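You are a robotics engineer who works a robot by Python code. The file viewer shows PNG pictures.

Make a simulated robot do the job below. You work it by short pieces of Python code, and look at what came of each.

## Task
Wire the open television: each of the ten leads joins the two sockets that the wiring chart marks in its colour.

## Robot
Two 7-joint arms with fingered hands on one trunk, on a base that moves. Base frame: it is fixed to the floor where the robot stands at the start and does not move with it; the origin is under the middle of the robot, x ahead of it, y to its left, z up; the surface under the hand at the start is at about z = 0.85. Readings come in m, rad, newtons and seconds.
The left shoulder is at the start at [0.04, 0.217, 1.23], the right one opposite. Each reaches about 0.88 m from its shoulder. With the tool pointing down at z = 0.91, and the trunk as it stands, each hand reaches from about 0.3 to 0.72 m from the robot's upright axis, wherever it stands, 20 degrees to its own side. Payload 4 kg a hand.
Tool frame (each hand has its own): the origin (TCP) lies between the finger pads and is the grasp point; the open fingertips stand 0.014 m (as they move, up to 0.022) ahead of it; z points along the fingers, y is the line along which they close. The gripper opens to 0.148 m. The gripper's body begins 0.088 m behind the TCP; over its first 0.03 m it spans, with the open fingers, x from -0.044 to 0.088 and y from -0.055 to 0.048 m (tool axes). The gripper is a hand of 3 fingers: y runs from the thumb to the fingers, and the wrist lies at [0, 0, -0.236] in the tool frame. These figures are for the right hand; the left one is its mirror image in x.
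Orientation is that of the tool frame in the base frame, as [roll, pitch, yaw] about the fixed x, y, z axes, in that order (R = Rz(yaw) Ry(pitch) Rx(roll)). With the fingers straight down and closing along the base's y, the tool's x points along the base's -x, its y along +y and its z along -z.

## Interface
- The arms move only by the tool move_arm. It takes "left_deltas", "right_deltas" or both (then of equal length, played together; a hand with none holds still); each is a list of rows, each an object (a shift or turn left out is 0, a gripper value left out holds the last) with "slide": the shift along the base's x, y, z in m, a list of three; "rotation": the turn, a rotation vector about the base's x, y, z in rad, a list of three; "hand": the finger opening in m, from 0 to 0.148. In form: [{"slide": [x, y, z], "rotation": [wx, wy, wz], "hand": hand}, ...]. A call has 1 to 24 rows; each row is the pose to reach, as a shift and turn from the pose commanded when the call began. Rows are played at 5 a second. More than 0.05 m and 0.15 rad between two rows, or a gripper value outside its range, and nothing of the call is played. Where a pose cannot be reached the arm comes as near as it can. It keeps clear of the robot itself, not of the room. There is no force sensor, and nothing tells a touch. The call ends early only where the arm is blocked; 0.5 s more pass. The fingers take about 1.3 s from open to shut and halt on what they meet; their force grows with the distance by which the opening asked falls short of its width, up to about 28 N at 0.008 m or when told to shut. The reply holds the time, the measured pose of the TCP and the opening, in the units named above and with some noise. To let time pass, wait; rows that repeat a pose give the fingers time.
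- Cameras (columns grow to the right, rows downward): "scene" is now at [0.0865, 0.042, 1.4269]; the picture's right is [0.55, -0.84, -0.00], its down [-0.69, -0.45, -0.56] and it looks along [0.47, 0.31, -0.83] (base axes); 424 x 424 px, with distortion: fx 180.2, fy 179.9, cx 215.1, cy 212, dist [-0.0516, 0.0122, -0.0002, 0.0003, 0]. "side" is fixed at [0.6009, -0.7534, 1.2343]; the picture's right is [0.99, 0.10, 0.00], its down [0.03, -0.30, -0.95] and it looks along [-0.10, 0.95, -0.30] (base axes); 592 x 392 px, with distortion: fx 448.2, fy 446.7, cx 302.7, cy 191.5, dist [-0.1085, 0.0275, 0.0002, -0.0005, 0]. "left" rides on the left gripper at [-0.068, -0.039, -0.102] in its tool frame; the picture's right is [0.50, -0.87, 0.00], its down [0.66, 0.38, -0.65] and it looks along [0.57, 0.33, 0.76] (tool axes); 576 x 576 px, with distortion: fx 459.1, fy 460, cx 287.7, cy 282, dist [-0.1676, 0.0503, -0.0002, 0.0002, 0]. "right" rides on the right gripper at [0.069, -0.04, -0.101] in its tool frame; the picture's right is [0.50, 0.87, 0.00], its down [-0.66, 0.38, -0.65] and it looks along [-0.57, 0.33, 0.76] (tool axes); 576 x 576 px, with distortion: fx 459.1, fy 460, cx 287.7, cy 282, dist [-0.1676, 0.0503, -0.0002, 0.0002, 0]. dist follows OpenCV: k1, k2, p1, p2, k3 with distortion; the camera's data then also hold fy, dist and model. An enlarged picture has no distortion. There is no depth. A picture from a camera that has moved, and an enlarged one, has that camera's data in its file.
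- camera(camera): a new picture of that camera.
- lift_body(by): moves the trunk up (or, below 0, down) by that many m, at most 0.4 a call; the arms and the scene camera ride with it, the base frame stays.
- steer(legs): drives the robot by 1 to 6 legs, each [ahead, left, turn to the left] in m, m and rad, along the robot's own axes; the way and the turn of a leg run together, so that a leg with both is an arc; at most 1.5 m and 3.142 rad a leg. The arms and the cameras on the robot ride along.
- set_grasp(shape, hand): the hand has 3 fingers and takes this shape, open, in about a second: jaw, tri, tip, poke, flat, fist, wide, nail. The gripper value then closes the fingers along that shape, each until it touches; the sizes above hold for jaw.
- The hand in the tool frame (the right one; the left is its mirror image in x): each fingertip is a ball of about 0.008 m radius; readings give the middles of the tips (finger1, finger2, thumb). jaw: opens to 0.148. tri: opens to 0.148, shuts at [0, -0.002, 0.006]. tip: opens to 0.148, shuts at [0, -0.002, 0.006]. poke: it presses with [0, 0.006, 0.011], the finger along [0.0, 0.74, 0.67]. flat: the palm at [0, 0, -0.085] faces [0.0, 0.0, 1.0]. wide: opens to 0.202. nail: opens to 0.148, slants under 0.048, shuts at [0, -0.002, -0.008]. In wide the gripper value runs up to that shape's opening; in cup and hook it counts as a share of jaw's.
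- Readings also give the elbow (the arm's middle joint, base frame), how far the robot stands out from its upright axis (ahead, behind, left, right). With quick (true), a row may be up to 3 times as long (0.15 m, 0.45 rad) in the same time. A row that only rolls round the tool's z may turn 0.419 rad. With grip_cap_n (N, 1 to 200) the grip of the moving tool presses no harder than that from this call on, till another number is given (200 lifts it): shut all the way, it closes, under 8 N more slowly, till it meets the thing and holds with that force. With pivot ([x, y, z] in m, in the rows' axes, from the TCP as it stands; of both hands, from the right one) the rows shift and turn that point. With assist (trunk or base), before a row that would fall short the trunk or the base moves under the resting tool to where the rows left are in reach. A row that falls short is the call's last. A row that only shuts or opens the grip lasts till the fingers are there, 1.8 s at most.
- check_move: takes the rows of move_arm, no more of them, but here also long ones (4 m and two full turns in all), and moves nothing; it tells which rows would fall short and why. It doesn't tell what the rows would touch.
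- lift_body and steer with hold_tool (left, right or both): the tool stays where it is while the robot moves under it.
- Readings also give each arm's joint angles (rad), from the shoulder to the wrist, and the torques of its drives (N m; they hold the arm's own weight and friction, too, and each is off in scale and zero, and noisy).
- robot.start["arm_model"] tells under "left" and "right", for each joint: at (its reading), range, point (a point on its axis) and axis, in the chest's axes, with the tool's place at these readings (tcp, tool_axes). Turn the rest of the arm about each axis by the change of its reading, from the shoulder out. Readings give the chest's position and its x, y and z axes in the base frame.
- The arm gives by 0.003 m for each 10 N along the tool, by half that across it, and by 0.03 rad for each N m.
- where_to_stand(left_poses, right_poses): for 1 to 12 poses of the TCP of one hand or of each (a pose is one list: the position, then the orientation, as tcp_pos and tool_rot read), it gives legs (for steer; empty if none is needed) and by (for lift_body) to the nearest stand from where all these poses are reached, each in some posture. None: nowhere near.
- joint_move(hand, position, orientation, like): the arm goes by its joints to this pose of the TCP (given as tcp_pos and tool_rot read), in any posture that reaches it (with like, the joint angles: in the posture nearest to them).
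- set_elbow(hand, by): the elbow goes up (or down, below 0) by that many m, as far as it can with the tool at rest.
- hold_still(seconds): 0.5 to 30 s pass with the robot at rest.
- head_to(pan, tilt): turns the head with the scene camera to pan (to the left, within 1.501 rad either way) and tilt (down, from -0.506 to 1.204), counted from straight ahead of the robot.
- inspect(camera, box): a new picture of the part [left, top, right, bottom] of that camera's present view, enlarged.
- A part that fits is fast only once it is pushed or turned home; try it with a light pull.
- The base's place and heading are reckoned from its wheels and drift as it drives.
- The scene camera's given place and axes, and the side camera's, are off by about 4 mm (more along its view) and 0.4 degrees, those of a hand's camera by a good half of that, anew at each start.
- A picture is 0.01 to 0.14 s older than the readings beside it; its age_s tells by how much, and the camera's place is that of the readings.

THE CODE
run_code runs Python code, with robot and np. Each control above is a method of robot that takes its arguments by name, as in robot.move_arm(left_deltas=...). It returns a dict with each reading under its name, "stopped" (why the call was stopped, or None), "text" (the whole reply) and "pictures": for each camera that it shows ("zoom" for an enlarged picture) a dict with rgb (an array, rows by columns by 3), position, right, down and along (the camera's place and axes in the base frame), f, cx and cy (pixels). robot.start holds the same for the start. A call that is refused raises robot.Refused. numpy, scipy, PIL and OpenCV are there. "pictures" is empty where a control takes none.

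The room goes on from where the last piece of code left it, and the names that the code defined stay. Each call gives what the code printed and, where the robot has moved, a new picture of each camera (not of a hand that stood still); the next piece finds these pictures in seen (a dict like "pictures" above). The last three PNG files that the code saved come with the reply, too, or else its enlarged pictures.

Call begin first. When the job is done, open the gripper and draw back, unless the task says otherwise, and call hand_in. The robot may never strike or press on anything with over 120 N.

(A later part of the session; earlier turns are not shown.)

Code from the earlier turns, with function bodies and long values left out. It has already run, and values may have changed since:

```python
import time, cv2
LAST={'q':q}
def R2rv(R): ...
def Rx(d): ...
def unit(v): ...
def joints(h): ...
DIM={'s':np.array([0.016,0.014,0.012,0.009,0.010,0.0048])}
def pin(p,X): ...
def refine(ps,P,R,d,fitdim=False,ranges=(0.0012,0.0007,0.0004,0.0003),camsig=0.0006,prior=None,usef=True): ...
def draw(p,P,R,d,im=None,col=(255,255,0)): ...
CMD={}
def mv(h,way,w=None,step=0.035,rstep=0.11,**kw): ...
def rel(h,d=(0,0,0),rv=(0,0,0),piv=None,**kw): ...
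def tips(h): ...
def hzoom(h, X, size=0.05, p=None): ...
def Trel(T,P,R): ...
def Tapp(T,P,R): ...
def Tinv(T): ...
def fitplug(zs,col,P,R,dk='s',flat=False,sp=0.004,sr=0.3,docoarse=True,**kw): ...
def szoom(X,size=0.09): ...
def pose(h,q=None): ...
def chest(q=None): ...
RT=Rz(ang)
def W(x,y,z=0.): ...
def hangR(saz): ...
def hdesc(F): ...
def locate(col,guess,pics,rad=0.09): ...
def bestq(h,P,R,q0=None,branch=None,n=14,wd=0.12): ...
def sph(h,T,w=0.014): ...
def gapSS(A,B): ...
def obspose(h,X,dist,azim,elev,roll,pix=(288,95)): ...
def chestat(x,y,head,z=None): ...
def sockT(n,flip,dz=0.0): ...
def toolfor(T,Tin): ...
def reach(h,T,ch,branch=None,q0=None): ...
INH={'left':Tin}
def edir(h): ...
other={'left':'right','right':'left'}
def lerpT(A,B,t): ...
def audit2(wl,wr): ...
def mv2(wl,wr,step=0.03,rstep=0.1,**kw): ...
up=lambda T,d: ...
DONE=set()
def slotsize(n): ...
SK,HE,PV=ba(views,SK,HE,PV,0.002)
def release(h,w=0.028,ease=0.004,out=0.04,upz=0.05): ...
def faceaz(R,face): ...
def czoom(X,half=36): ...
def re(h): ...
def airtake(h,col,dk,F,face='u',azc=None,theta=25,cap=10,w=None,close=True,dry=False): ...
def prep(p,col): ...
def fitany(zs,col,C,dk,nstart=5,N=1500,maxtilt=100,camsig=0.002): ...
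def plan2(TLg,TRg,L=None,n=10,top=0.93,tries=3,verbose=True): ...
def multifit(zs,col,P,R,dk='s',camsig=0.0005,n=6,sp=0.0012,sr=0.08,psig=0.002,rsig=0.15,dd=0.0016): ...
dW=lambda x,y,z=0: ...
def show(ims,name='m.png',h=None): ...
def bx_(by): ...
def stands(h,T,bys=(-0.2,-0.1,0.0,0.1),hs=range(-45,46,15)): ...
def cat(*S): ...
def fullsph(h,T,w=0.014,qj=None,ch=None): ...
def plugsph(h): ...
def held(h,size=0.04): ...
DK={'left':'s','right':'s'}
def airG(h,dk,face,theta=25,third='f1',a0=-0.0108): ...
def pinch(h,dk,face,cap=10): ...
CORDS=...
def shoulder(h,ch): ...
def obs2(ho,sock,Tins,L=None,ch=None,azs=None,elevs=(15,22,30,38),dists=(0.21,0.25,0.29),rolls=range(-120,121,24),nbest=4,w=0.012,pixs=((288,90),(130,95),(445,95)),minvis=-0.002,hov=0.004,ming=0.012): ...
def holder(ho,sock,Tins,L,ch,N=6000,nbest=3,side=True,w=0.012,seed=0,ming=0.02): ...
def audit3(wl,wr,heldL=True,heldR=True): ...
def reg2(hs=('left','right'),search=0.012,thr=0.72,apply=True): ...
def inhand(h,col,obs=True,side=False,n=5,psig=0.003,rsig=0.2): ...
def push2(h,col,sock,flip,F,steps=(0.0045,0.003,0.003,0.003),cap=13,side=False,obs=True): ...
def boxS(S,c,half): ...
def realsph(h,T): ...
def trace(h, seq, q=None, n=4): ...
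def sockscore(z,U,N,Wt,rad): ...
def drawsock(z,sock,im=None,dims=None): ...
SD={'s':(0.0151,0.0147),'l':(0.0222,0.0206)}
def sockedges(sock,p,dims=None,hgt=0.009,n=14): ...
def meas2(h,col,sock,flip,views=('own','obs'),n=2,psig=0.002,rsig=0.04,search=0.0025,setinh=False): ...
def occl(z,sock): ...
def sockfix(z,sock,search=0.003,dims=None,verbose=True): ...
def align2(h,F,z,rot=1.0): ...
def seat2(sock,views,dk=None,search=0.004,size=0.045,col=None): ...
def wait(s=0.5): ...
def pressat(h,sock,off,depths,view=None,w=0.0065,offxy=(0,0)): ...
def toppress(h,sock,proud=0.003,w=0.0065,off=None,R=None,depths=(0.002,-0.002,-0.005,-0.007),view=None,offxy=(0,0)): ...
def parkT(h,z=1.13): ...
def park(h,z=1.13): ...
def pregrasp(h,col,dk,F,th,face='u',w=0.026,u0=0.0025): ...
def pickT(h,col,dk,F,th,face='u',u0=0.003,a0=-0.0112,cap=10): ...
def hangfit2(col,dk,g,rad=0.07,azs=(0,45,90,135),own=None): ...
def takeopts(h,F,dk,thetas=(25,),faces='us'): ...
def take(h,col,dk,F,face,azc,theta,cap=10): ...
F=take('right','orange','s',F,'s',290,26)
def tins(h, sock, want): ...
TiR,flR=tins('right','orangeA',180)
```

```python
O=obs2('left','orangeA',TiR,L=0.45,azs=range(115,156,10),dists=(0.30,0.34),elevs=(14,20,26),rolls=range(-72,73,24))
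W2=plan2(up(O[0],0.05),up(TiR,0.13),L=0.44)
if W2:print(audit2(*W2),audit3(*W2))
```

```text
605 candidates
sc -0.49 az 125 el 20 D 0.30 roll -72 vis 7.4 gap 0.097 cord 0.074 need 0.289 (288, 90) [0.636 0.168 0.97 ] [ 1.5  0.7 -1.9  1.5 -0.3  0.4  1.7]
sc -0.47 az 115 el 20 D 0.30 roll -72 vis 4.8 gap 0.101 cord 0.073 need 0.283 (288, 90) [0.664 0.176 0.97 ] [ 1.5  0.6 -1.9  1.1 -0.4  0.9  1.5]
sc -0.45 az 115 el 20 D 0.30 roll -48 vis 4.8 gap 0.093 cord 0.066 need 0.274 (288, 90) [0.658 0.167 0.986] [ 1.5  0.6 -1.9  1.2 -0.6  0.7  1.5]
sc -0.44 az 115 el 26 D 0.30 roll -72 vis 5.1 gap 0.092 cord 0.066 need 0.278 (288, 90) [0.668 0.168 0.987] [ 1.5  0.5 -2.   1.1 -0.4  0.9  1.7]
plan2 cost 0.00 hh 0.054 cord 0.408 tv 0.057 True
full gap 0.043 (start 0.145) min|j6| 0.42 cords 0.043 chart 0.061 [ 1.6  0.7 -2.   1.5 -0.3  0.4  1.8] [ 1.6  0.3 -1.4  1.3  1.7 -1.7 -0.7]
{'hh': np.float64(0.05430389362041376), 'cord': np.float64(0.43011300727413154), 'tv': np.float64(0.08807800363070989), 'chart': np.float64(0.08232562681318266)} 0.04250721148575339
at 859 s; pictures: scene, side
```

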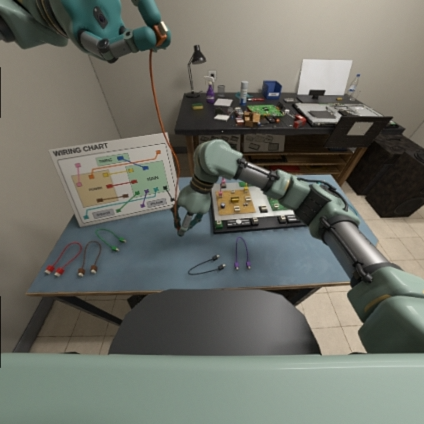

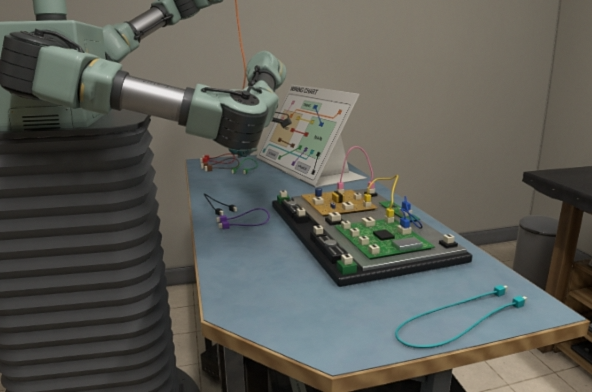

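```python
TO=obspose('left',SK['orangeA'],0.30,125,20,-35,(288,90))
W2=plan2(up(TO,0.04),up(TiR,0.12),L=0.44)
if W2 and audit3(*W2)>0.02:
    mv2(*W2);wait(1);reg2();print(joints('left'),joints('right'))
    F=inhand('right','orange');show(F['ims'],h=480)
```

```text
plan2 cost 0.00 hh 0.056 cord 0.410 tv 0.052 True
full gap 0.044 (start 0.151) min|j6| 0.20 cords 0.037 chart 0.112 [ 1.8  0.6 -2.2  1.7 -0.7  0.2  1.9] [ 1.5  0.3 -1.4  1.3  1.6 -1.7 -0.7]
left at [0.5061 0.4009 1.0288] err mm [ 0.3  1.2 -2.9] deg [-0.  -0.1 -0. ] w 0.0143
right at [0.6199 0.2936 1.0281] err mm [ 2.2 -1.1 -1.1] deg [-0.  -0.2  0.1] w 0.0135
reg2 ['l:orangeA', 'r:orangeA'] shift [-1.  1.] yaw 0.00 res 0.8
[ 1.836  0.637 -2.189  1.691 -0.719  0.19   1.962] [ 1.485  0.314 -1.333  1.312  1.623 -1.749 -0.689]
inhand right 64 80 dP [1.5 0.7 1. ] dR [ 3.4 -1.2  0.2] off [[0.0, 0.2, 0.2], [-0.2, -0.3, -0.1]] theta 27
at 866 s; pictures: scene, right, left, side, m.png
```

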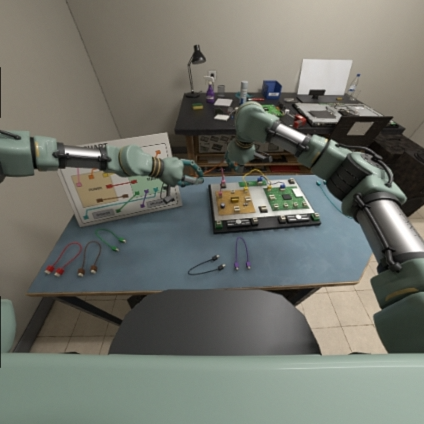

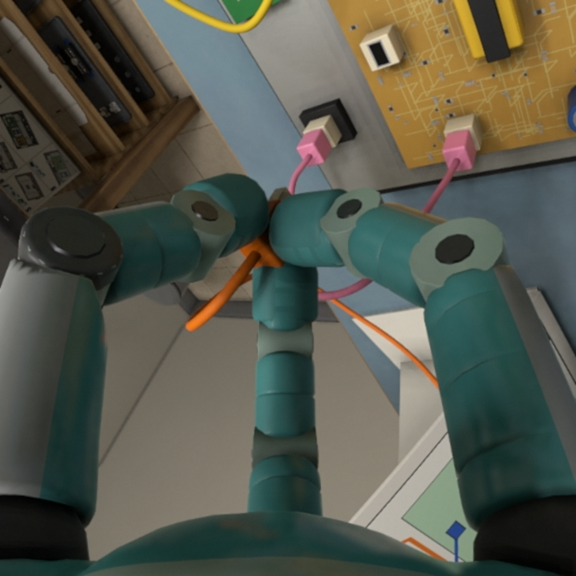

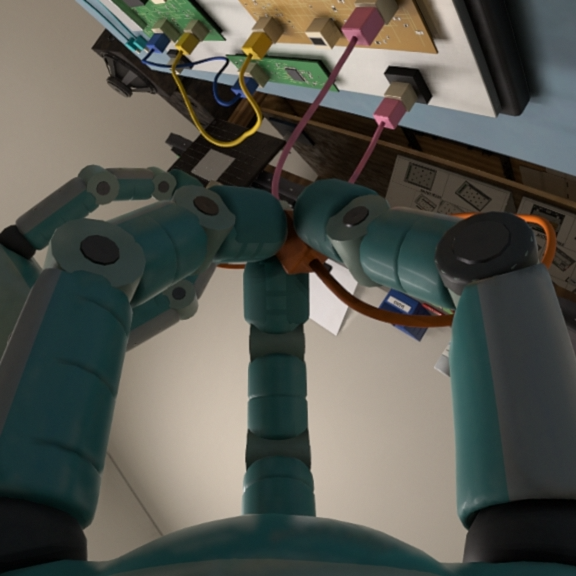

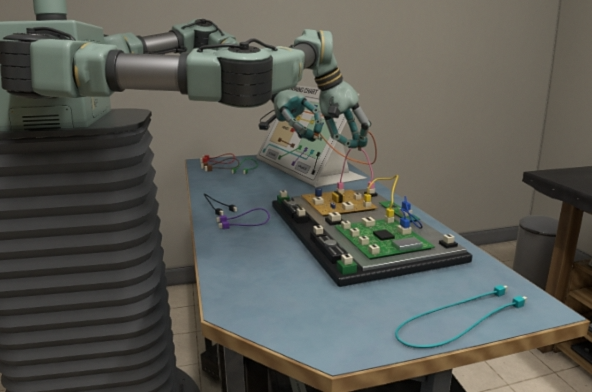

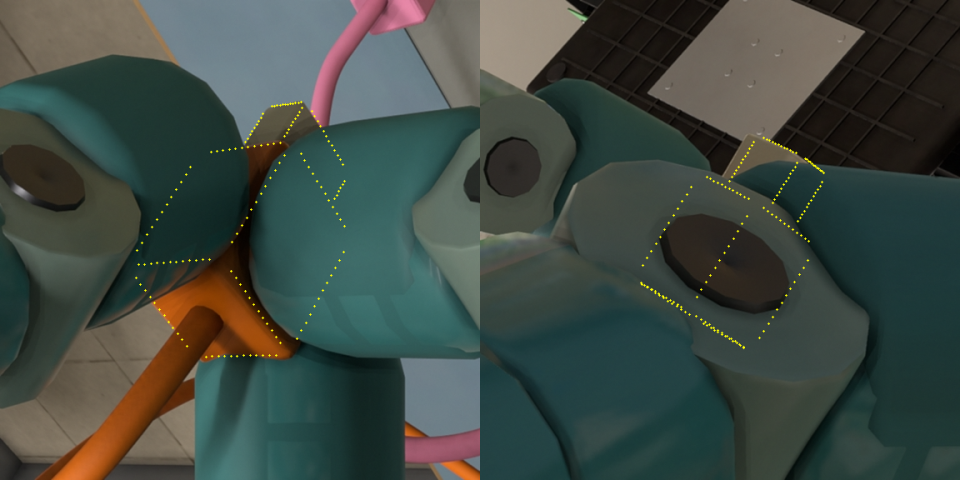

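```python
INH['right']=F['new'];TiR=toolfor(sockT('orangeA',flR),INH['right'])
mv('right',[up(TiR,0.06),up(TiR,0.016)],step=0.015);wait(0.5)
F=meas2('right','orange','orangeA',flR,search=0.004,setinh=True);show(F['ims'])
```

```text
right at [0.6182 0.293  0.9246] err mm [-0.5 -1.6 -2. ] deg [ 0.1 -0.1 -0.1] w 0.013
tip-slot [-2.5 -3.8  6.4] rot [-2.3  3.4  3.9] inl 94/111 cam [[0.0, 1.5], [-0.9, -0.4]] vs hand [-1.2 -0.7  1.2] [-2.1  3.5  4.1]
at 868 s; pictures: scene, right, side, m.png
```

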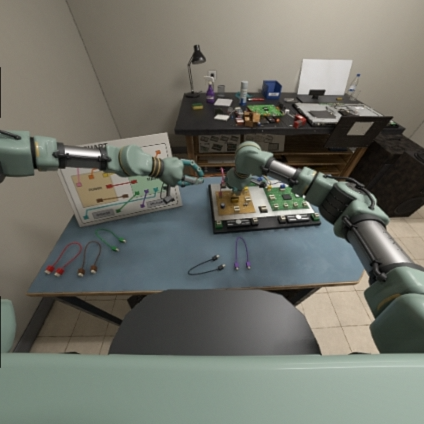

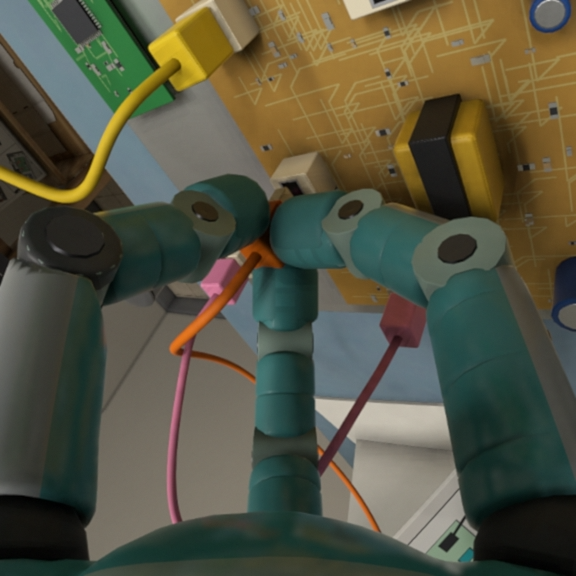

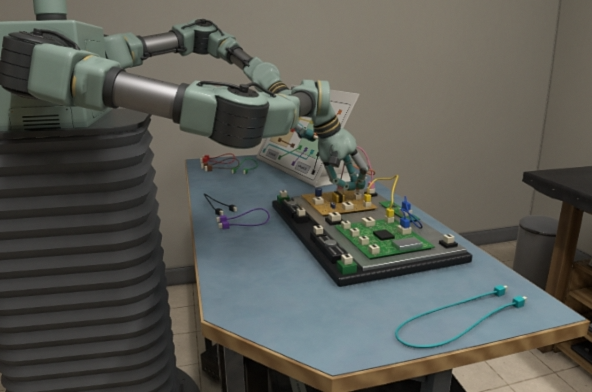

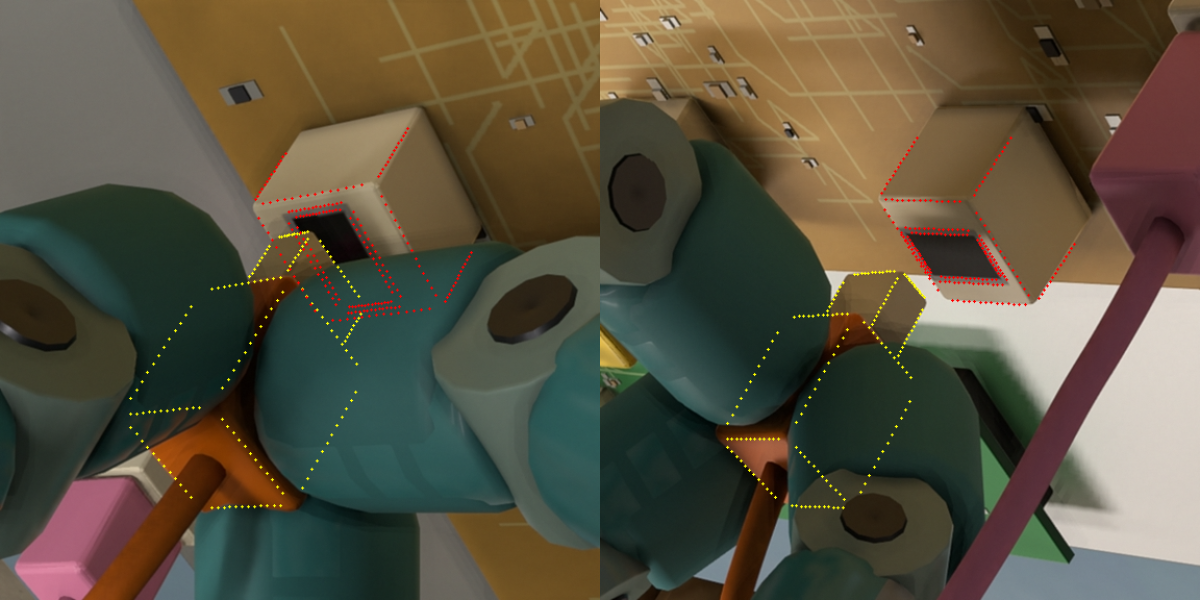

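```python
def hover2(h,col,sock,flip,F,views=('own','obs'),tol=0.0005,search=0.004,n=5):
    for k in range(n):
        lat=np.linalg.norm(F['e'][:2]);big=lat>0.0015 or np.linalg.norm(F['rv'])>0.05
        if k and lat<tol and F['e'][2]<0.0032 and np.linalg.norm(F['rv'])<0.04:F['ok']=True;return F
        align2(h,F,0.005 if big else 0.002,rot=1.0 if k==0 else 0.6 if np.linalg.norm(F['rv'])>0.02 else 0)
        F=meas2(h,col,sock,flip,views,search=search,setinh=True)
        if F['inl']<45:break
    F['ok']=np.linalg.norm(F['e'][:2])<0.0007 and F['e'][2]<0.0032 and F['inl']>=45;return F
F=hover2('right','orange','orangeA',flR,F);ims=F['ims']
if F['ok']:ims=ims+push2('right','orange','orangeA',flR,F,steps=(F['e'][2]+0.003,0.004,0.004,0.003),cap=12)[1:]
show(ims)
```

```text
tip-slot [ 3.9 -5.5  4. ] rot [ 0.5 -1.2  1. ] inl 70/94 cam [[0.2, 1.9], [-1.1, -0.4]] vs hand [ 2.4 -7.1 -1.4] [ 0.5 -1.2  0.8]
tip-slot [-3.1  4.   6.8] rot [-3.4 -2.6  5.2] inl 79/111 cam [[-0.5, 1.5], [-1.1, -0.4]] vs hand [-1.3 -0.9  0.6] [-3.5 -2.2  5. ]
tip-slot [ 2.8 -4.3  1.9] rot [-1.3 -2.6  3.3] inl 71/93 cam [[0.1, 1.1], [-1.1, -0.5]] vs hand [ 1.9 -5.7 -1.6] [-0.2 -1.7  1.1]
tip-slot [-3.8  5.4  8.3] rot [-0.1 -0.  -1. ] inl 81/112 cam [[1.4, 1.1], [-1.1, -0.4]] vs hand [-1.3 -0.7  0.5] [ 0.7  1.1 -2.3]
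tip-slot [-0.1 -0.2  4.3] rot [-0.4  0.3 -0.3] inl 94/114 cam [[0.0, 2.1], [-0.9, -0.4]] vs hand [-1.1 -0.6  0.4] [-0.4  0.4  0.6]
at 875 s; pictures: scene, right, side, m.png
```

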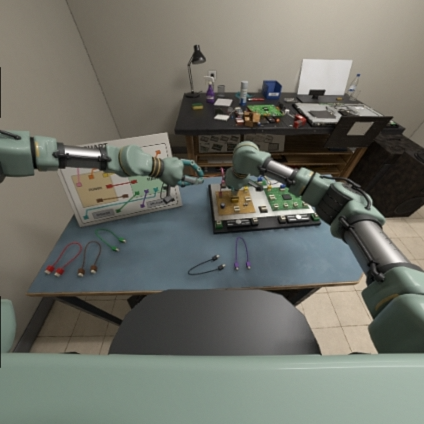

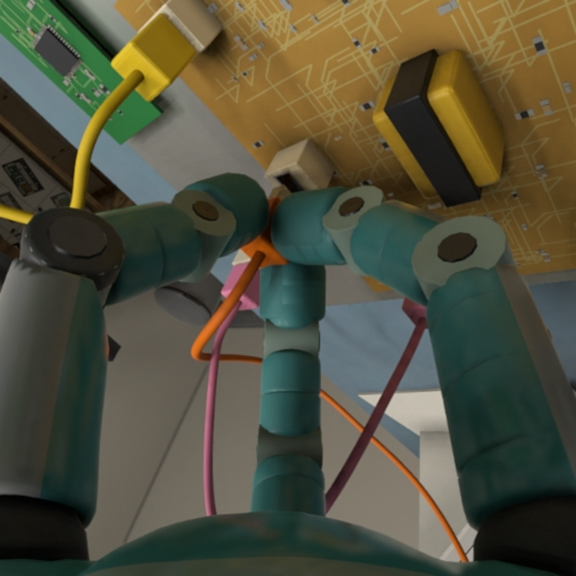

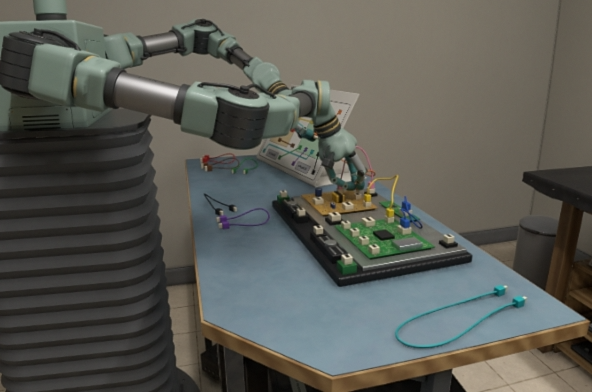

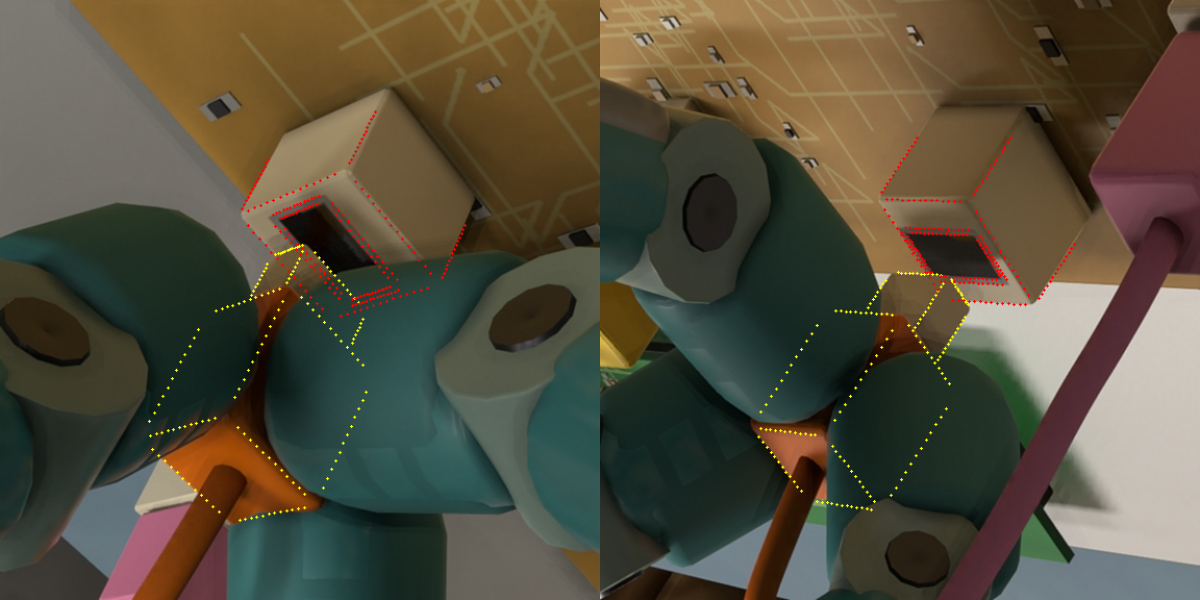

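```python
def meas2(h,col,sock,flip,views=('own','obs'),n=0,psig=0.0008,rsig=0.04,search=0.004,setinh=True,gate=0.0025):
    X=SK[sock];zs=[]
    for v in views:
        z=hzoom(h,X+[0,0,0.009],0.055) if v=='own' else hzoom(other[h],X+[0,0,0.008],0.045) if v=='obs' else szoom(X+[0,0,0.008],0.04)
        zs.append(sockfix(z,sock,search,verbose=False))
    tool=zs[0]['tool'];z=zs[0];tool=(tool[0]-(z['right']*z['sh'][0]+z['down']*z['sh'][1]),tool[1]);P,R=Tapp(tool,*INH[h])
    ray_=unit(P-z['position']);c=[]
    for s in (0,-0.0013,0.0013):
        pr=lambda P_,R_:np.r_[((P_-P)-((P_-P)@ray_)*ray_)/psig,((P_-P)@ray_)/0.002,R2rv(R_@R.T)/rsig]
        for p in zs:prep(p,col)
        f=refine(zs,P+s*ray_,R,DIM[DK[h]],camsig=0.0002,prior=pr);c.append(f)
    if n:c.append(multifit(zs,col,P,R,DK[h],n=n,psig=0.002,rsig=rsig*2,camsig=0.0002,sp=0.001,sr=0.03))
    c=[f for f in c if np.linalg.norm(f['P']-P)<gate] or c
    F=max(c,key=lambda f:f['inl'])
    Ps,Rs=sockT(sock,flip);tip=F['P']+0.008*F['R'][:,0];F['e']=tip-Ps;F['rv']=R2rv(F['R']@Rs.T);F['tip']=tip;F['tool']=tool;F['zs']=zs
    print('tip-slot',(RT.T@F['e']*1000).round(1),'rot',np.degrees(RT.T@F['rv']).round(1),'inl %d/%d'%(F['inl'],F['n']),'cam',[(z['sh']*1000).round(1).tolist() for z in zs],'vs hand',(RT.T@(F['P']-P)*1000).round(1),np.degrees(RT.T@R2rv(F['R']@R.T)).round(1))
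    F['ims']=[drawsock(z,sock,draw(z,F['P']+o,F['R'],DIM[DK[h]])) for z,o in zip(zs,F['off'])]
    if setinh:INH[h]=Trel(tool,F['P'],F['R'])
    return F
F=meas2('right','orange','orangeA',flR)
if np.linalg.norm(F['e'][:2])<0.001:
    F=hover2('right','orange','orangeA',flR,F,n=3);ims=F['ims']
    if F['ok']:ims=ims+push2('right','orange','orangeA',flR,F,steps=(F['e'][2]+0.003,0.004,0.004,0.003),cap=12)[1:]
    show(ims)
else:show(F['ims'])
```

```text
tip-slot [ 0.  -0.2  4.3] rot [-0.4  0.3 -0.2] inl 94/114 cam [[0.0, 2.1], [-1.1, -0.4]] vs hand [-1.  -0.6  0.4] [ 0.  -0.   0.1]
tip-slot [0.6 1.6 2.7] rot [ 0.4  0.1 -0.5] inl 85/112 cam [[-0.4, 0.2], [-0.9, -0.4]] vs hand [ 0.7  0.3 -0.8] [ 0.5 -0.2 -0.2]
tip-slot [-1.  -0.7  5.1] rot [-0.   0.3  0. ] inl 93/113 cam [[0.3, 1.4], [-1.1, -0.4]] vs hand [-0.8 -0.4  0.7] [-0.6  0.2  0.4]
tip-slot [0.5 0.7 2.3] rot [ 0.4  0.  -0.9] inl 84/114 cam [[0.6, 0.8], [-0.9, -0.4]] vs hand [-0.1 -0.2  0.1] [ 0.6 -0.4 -0.9]
at 879 s; pictures: scene, side, m.png
```

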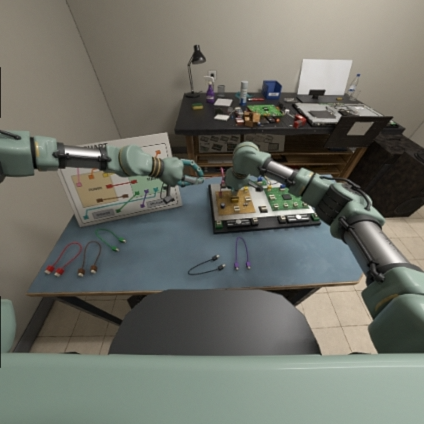

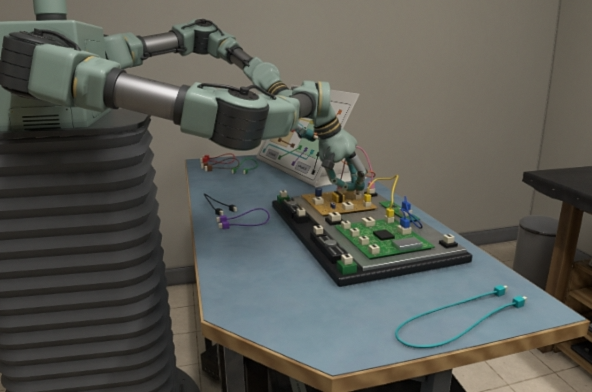

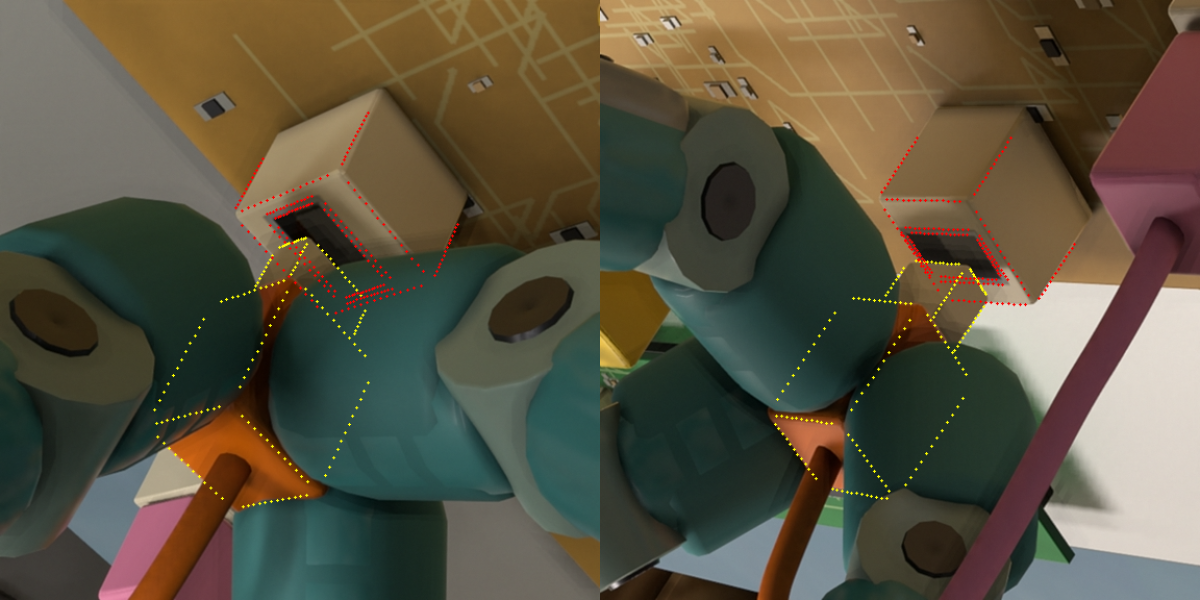

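```python
def hover2(h,col,sock,flip,F,views=('own','obs'),tol=0.0005,search=0.004,n=6):
    for k in range(n):
        lat=np.linalg.norm(F['e'][:2]);rot=np.linalg.norm(F['rv'])
        if lat<tol+0.0001*k and F['e'][2]<0.0032 and rot<0.04:F['ok']=True;return F
        z=min(F['e'][2],0.005) if (lat>0.002 or rot>0.05) else min(F['e'][2],0.0022)
        z=max(z,0.0016);G=dict(F);G['e']=F['e']*([0.75,0.75,1] if lat<0.002 else 1)
        align2(h,G,z,rot=1.0 if rot>0.04 else 0.6 if rot>0.02 else 0)
        F=meas2(h,col,sock,flip,views,search=search)
        if F['inl']<45:break
    F['ok']=np.linalg.norm(F['e'][:2])<0.0008 and F['e'][2]<0.0032 and F['inl']>=45;return F
F=hover2('right','orange','orangeA',flR,F);ims=F['ims'][1:]
if F['ok']:ims=ims+push2('right','orange','orangeA',flR,F,steps=(F['e'][2]+0.003,0.004,0.004,0.003),cap=12)
show(ims)
```

```text
tip-slot [0.6 0.7 2.3] rot [ 0.5  0.1 -0.8] inl 82/111 cam [[0.6, 0.8], [-1.1, -0.4]] vs hand [ 0.   0.  -0.1] [0.  0.1 0.1]
tip-slot [0.  0.1 1.7] rot [ 0.5 -0.  -1.1] inl 90/113 cam [[1.0, 2.1], [-0.9, -0.4]] vs hand [-0.1 -0.   0.1] [-0.1 -0.1 -0.2]
depth by tool 3.0 lag 0.7 lat [-0.5  0.6] [3.9 1.6 1.6]
depth by tool 4.5 lag 2.5 lat [-1.7 -0.5] [3.9 1.6 1.6]
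right at [0.618  0.2948 0.9154] err mm [-1.2 -2.2  6.6] deg [ 0.2 -0.4  0.1] w 0.0116
depth by tool 4.4 lag 5.3 lat [-1.5 -1.2] [2.5 2.  1.7]
depth by tool 9.7 lag 2.4 lat [0.2 0.1] [2.6 1.6 0.9]
at 886 s; pictures: scene, right, side, m.png
```

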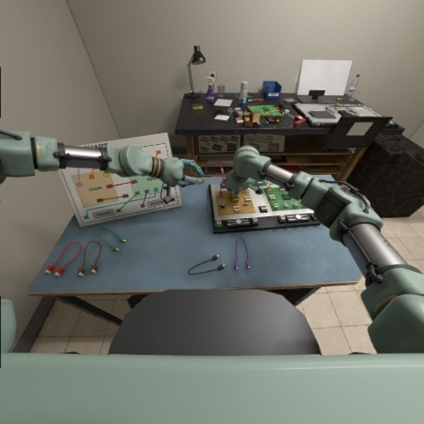

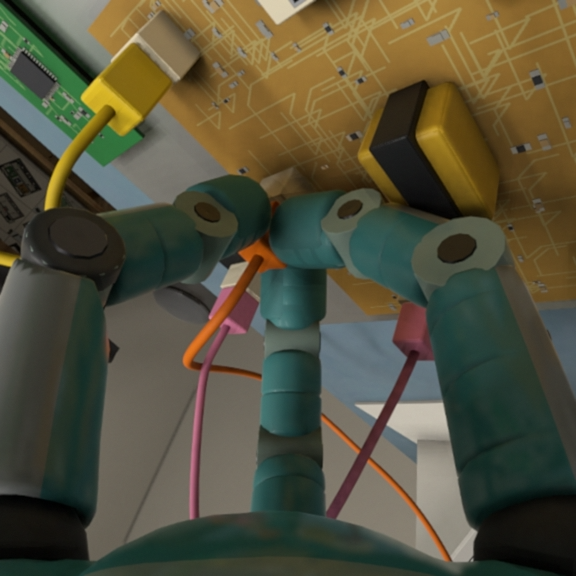

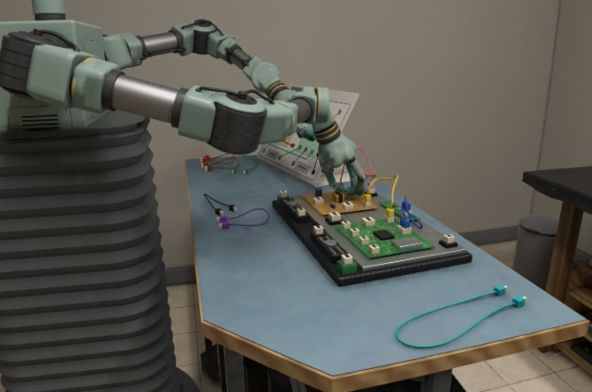

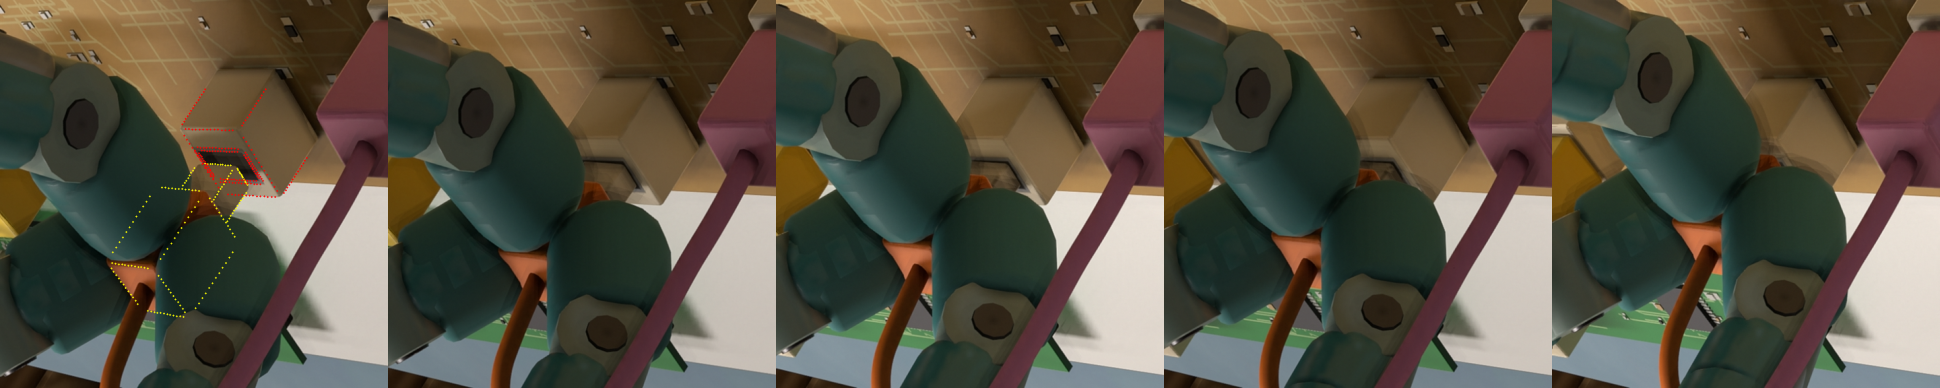

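```python
F['e']=np.array([0,0,-0.0097]);push2('right','orange','orangeA',flR,F,steps=(0.003,),cap=None,obs=False)
release('right',w=0.024,ease=0.004,out=0.025,upz=0.035);DONE.add('orangeA')
F=seat2('orangeA',['left','right']);show(F['ims']+F['raw'][:1])
```

```text
depth by tool 10.2 lag 3.9 lat [-0.4  0.2] [2.6 1.6 0.9]
seat orangeA [ 0.1 -0.2  1.6] tilt [-0.2  3.2 -1.8] inl 105/149 [[-1.1, -2.1], [1.1, 0.3]]
at 892 s; pictures: scene, right, side, m.png
```

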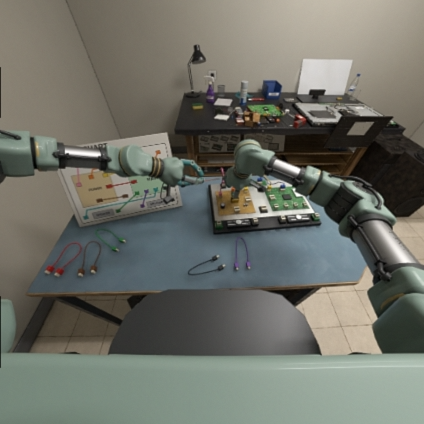

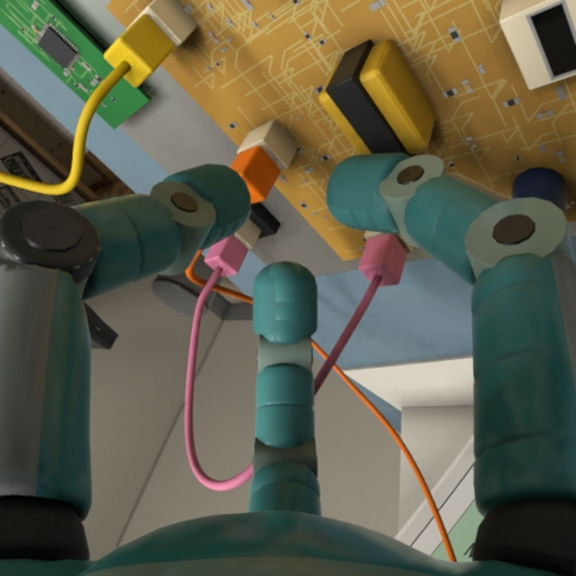

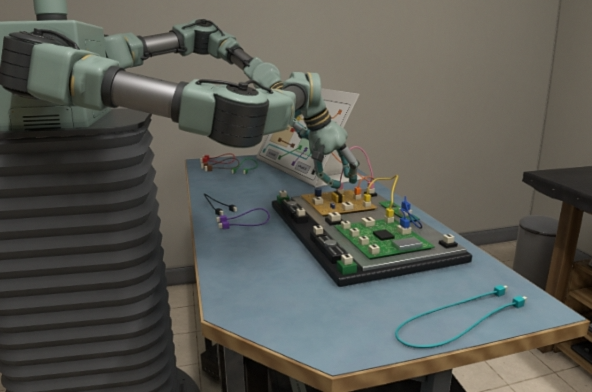

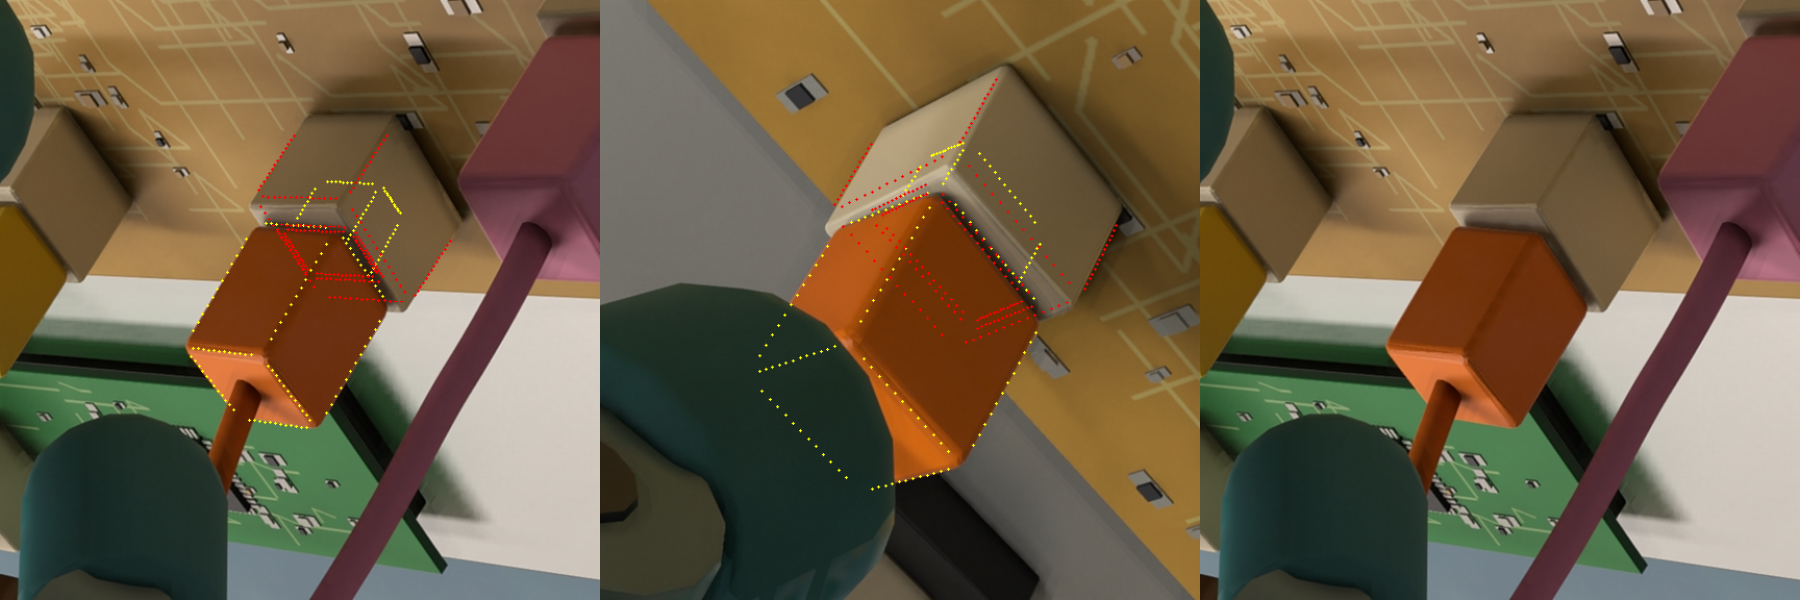

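```python
_occl=occl
def occl(z,sock):
    M=_occl(z,sock).astype('u1')
    if sock in DONE:
        dk='l' if slotsize(sock)[0]>0.014 else 's'
        c=np.array([SK[sock]+dW(a*(DIM[dk][2]/2+0.0003),b*(DIM[dk][1]/2+0.0003),zz) for a in(-1,1) for b in(-1,1) for zz in(0.0005,0.017)])
        z['_plugM']=np.zeros_like(M);cv2.fillConvexPoly(z['_plugM'],cv2.convexHull(pin(z,c).astype('i4')),1)
    return M>0
def sockfix(z,sock,search=0.003,dims=None,verbose=True):
    pp=z['f']/np.linalg.norm(SK[sock]-z['position']);U,N,Wt=sockedges(sock,z,dims);M=occl(z,sock);H,W_=M.shape
    iu=(np.clip(U[:,1],0,H-1).astype(int),np.clip(U[:,0],0,W_-1).astype(int));Wt=Wt*~M[iu]
    sockscore(z,U[:1],N[:1],Wt[:1],1);z['_b']&=~M
    if '_plugM' in z:
        Wt=Wt*(z['_plugM'][iu]==0)
        U2,N2,W2_=sockbottom(sock,z);U,N,Wt=np.r_[U,U2],np.r_[N,N2],np.r_[Wt,W2_]
    S,d=sockscore(z,U,N,Wt,int(search*pp))
    j,i=np.unravel_index(S.argmax(),S.shape);o=dict(z);o['cx']=z['cx']+d[i];o['cy']=z['cy']+d[j];o['sc']=S.max();o['sh']=np.array([d[i],d[j]])/pp
    return o
SH=[0.0118]
def sockbottom(sock,p,n=14):
    dk='l' if slotsize(sock)[0]>0.014 else 's';wy,wx=SD[dk];X=SK[sock]-[0,0,SH[0]];v=p['position']-X;U=[];N=[]
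    for nrm,tan,hn,ht in((dW(1,0),dW(0,1),wx/2,wy/2),(dW(0,1),dW(1,0),wy/2,wx/2)):
        s=np.sign(v@nrm);t=np.linspace(-0.8,0.8,n)[:,None];uv=pin(p,X+s*hn*nrm+t*ht*tan);d=uv[-1]-uv[0];L=np.linalg.norm(d)
        if L>10:U.append(uv);N.append(np.tile([-d[1]/L,d[0]/L],(n,1)))
    U=np.concatenate(U);return U,np.concatenate(N),np.ones(len(U))
zz=[hzoom(h,SK['orangeA']+[0,0,0.003],0.045) for h in ('left','right')]
sc=[]
for hh in np.arange(0.0095,0.0135,0.0003):
    SH[0]=hh;sc.append((round(sum(sockfix(dict(z),'orangeA',0.003)['sc'] for z in zz),1),round(hh,4)))
print(sc);SH[0]=max(sc)[1]
F=seat2('orangeA',['left','right']);show(F['ims'],h=480)
```

```text
[(np.float64(36.1), np.float64(0.0095)), (np.float64(36.2), np.float64(0.0098)), (np.float64(36.8), np.float64(0.0101)), (np.float64(39.1), np.float64(0.0104)), (np.float64(42.0), np.float64(0.0107)), (np.float64(44.6), np.float64(0.011)), (np.float64(46.7), np.float64(0.0113)), (np.float64(47.9), np.float64(0.0116)), (np.float64(48.7), np.float64(0.0119)), (np.float64(47.3), np.float64(0.0122)), (np.float64(47.1), np.float64(0.0125)), (np.float64(45.8), np.float64(0.0128)), (np.float64(45.7), np.float64(0.0131)), (np.float64(46.2), np.float64(0.0134))]
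seat orangeA [ 0.1 -0.2  0.4] tilt [-0.1  3.4 -1.8] inl 100/148 [[-1.7, -1.2], [0.6, 1.3]]
at 892 s; pictures: m.png
```

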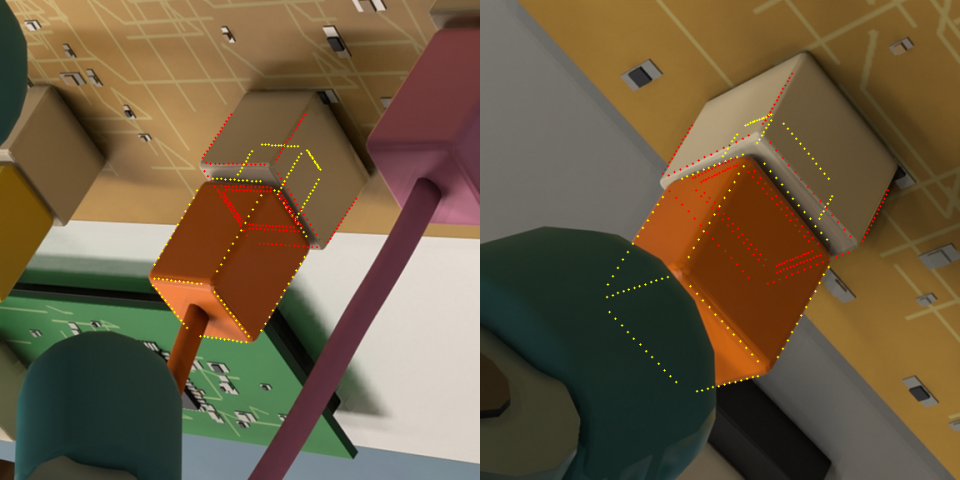

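```python
mv('right',[(CMD['right'][0]+dW(-0.04,0,0.035),CMD['right'][1]),(CMD['right'][0]+dW(-0.10,-0.01,0.12),CMD['right'][1])],verbose=False)
F=inhand('left','orange',obs=True,rsig=0.3);show(F['ims'],h=400)
TiL,flL=tins('left','orangeB',90)
A=(W(0.62,0.12,1.24),CMD['left'][1]);B=(W(0.62,0.02,1.24),lerpT(A,TiL,0.5)[1]);C_=(W(0.72,-0.16,1.18),TiL[1]);D_2=up(TiL,0.08)
trace('left',[(A,0.15,-5),(B,0.15,-5),(B,-0.17,-5),(B,-0.17,-47),(C_,-0.17,-47),(D_2,-0.17,-47),(TiL,-0.17,-47)],n=2)
```

```text
inhand left 82 121 dP [-2.2 -1.9 -5.2] dR [ 8.3 -1.3 16.2] off [[-0.1, -0.3, 0.3], [0.0, -0.1, -0.2]] theta 37
left orangeB flip 1 z [-0.03 -0.35 -0.94] cords {} plugs 0.047
   True [ 2.04  0.59 -2.19  1.66 -0.68  0.35  2.02]
   True [ 2.21  0.53 -2.16  1.56 -0.64  0.56  2.05]
   True [ 2.06  0.39 -1.94  1.26 -0.78  0.96  1.42]
   True [ 2.    0.13 -1.89  0.83 -0.91  1.41  0.74]
   True [ 2.03  0.45 -1.93  0.98 -0.95  1.55  0.54]
   True [ 2.04  0.59 -2.03  0.72 -1.07  1.95  0.07]
   True [ 2.4   1.2  -2.16  1.19 -1.3   1.88  0.36]
   True [ 2.57  1.7  -1.62  1.35 -2.43  2.8   0.04]
   True [ 2.59  1.46 -2.08  1.25 -1.94  2.27 -0.11]
   True [ 2.33  1.15 -2.17  1.08 -1.71  1.95 -0.47]
   True [ 2.03  1.1  -2.07  1.08 -1.56  1.64 -0.32]
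   True [ 1.74  0.96 -2.01  0.91 -1.41  1.42 -0.31]
   True [ 1.65  0.95 -1.98  0.89 -1.37  1.34 -0.31]
   True [ 1.55  0.93 -1.96  0.85 -1.32  1.27 -0.33]
at 893 s; pictures: scene, right, side, m.png
```

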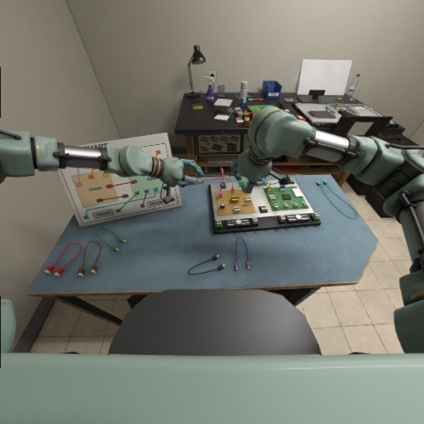

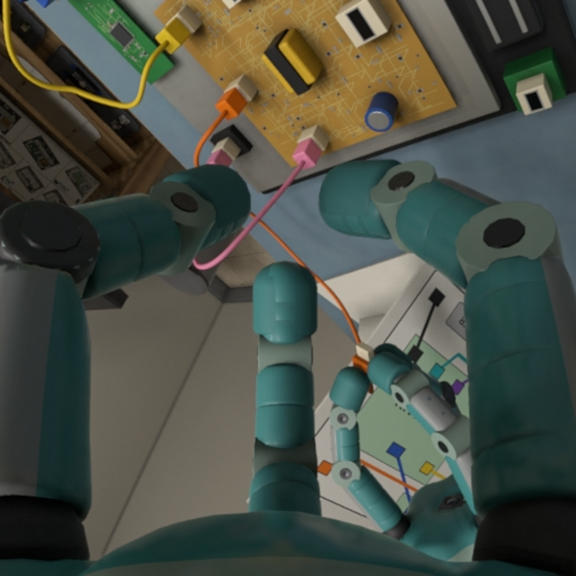

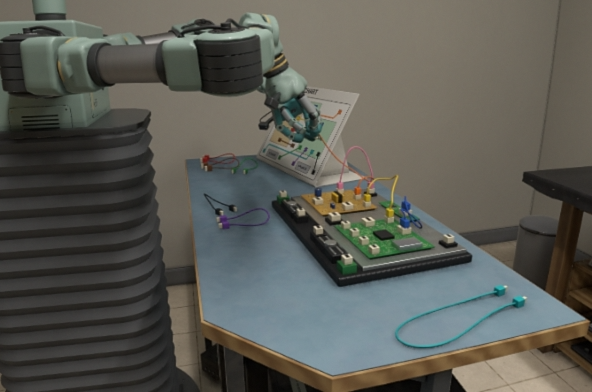

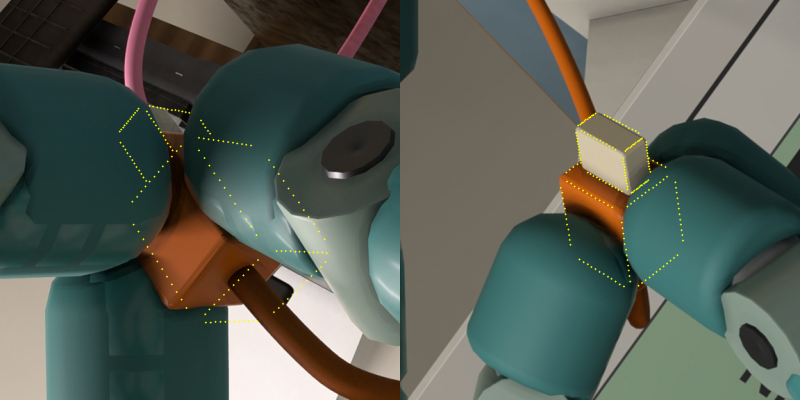

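```python
print(tips('left').ravel()*1000,LAST['q']['left_width'])
def inhand2(h,col,face,views=('own','obs'),ths=(20,32,44),rolls=(-25,0,25),u0=0.002):
    dk=DK[h];P,R=Tapp(pose(h),*INH[h]);C=pose(h)[0]+pose(h)[1]@(-edir(h)*0.008+[0,0,0.008])
    zs=[hzoom(h,C,0.05) if v=='own' else hzoom(other[h],C,0.05) if v=='obs' else szoom(C,0.04) for v in views];T=zs[0]['tool'];c=[]
    for z in zs:prep(z,col)
    for th in ths:
        G=airG(h,dk,face,th);P,R=Tapp(T,*Tinv(G));Cc=P-0.009*R[:,0]
        for rl in rolls:
            R2=R@Rx(rl);P2=Cc+0.009*R2[:,0];pr=lambda P_,R_:np.r_[(P_-0.009*R_[:,0]-Cc)/0.003,R2rv(R_@R2.T)/0.3]
            c.append(fitplug(zs,col,P2,R2,dk,sp=0.0015,sr=0.08,prior=pr,camsig=0.001));c.append(refine(zs,P2,R2,DIM[dk],ranges=(0.002,0.0012,0.0007,0.0004,0.0003),camsig=0.001,prior=pr))
    c.sort(key=lambda f:-f['inl']);F=c[0];new=Trel(T,F['P']+F['offp'][0],F['R']);N=Tinv(airG(h,dk,face,30))
    print([f['inl'] for f in c[:6]],'vs nominal30: dP(a,u,s)',(N[1].T@(new[0]-0.009*new[1][:,0]-N[0]+0.009*N[1][:,0])*1000).round(1),'dR',np.degrees(R2rv(N[1].T@new[1])).round(1),'theta %.0f'%np.degrees(np.arccos(new[1][2,0])))
    F['new']=new;F['ims']=[draw(z,F['P']+o,F['R'],DIM[dk]) for z,o in zip(zs,F['off'])];return F
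F=inhand2('left','orange','u');show(F['ims'])
```

```text
[ -7.5   3.    2.8   9.9   7.6   4.6   1.1 -13.1   5.5] 0.0139
[96, 87, 86, 80, 64, 60] vs nominal30: dP(a,u,s) [ 0.1  1.8 -1. ] dR [ 5.6 -2.1  7.2] theta 37
at 893 s; pictures: m.png
```

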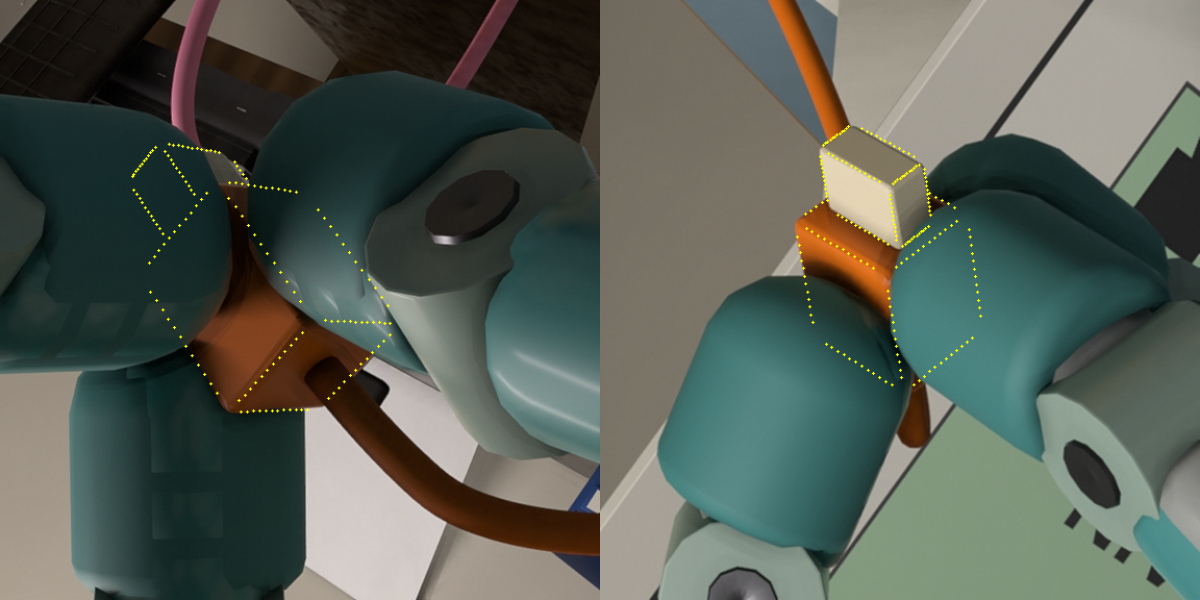

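```python
INH['left']=F['new'];TiL,flL=tins('left','orangeB',90)
print(park('right'))
A=(W(0.62,0.12,1.24),CMD['left'][1]);B=(W(0.62,0.03,1.25),lerpT(A,TiL,0.5)[1]);C1=(W(0.66,-0.10,1.22),lerpT(A,TiL,0.6)[1]);C_=(W(0.74,-0.2,1.15),TiL[1])
trace('left',[(A,0.15,-5),(B,0.15,-5),(B,-0.02,-5),(B,-0.02,-25),(C1,-0.02,-25),(C1,-0.17,-25),(C1,-0.17,-48),(C_,-0.17,-48),(TiL,-0.17,-48)],n=2)
mv('left',[A,B],step=0.025);print(joints('left'))
```

```text
left orangeB flip 1 z [ 0.02 -0.6  -0.8 ] cords {'blue': 0.008} plugs 0.031
True
   True [ 2.04  0.59 -2.19  1.66 -0.67  0.35  2.02]
   True [ 2.21  0.53 -2.16  1.56 -0.64  0.56  2.04]
   True [ 2.08  0.44 -1.96  1.38 -0.77  0.79  1.54]
   True [ 2.02  0.29 -1.85  1.13 -0.87  1.06  1.  ]
   True [ 2.02  0.46 -1.86  1.2  -0.89  1.15  0.88]
   True [ 2.03  0.61 -1.87  1.19 -0.9   1.3   0.71]
   True [ 2.14  0.87 -1.94  1.39 -0.97  1.24  0.84]
   True [ 2.3   1.13 -2.04  1.54 -1.1   1.27  0.95]
   True [ 2.18  0.97 -2.01  1.46 -1.04  1.17  0.89]
   True [ 2.08  0.8  -1.98  1.32 -1.01  1.12  0.8 ]
   True [ 2.12  0.94 -2.    1.32 -1.03  1.25  0.67]
   True [ 2.16  1.05 -2.03  1.27 -1.06  1.41  0.49]
   True [ 2.41  1.36 -2.11  1.42 -1.31  1.53  0.6 ]
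   True [ 2.69  1.67 -2.01  1.51 -1.79  1.94  0.59]
   True [ 2.57  1.48 -2.23  1.36 -1.53  1.68  0.2 ]
   True [ 2.34  1.26 -2.3   1.16 -1.31  1.49 -0.24]
   True [ 1.99  1.23 -2.26  1.19 -1.08  1.12 -0.22]
   True [ 1.59  1.09 -2.15  1.03 -0.78  0.89 -0.38]
left at [0.553  0.2852 1.2506] err mm [ 2.1 -0.8  0.6] deg [ 0.1 -0.1  0.1] w 0.013
[ 2.053  0.297 -1.881  1.182 -0.845  1.016  1.03 ]
at 901 s; pictures: scene, right, left, side
```

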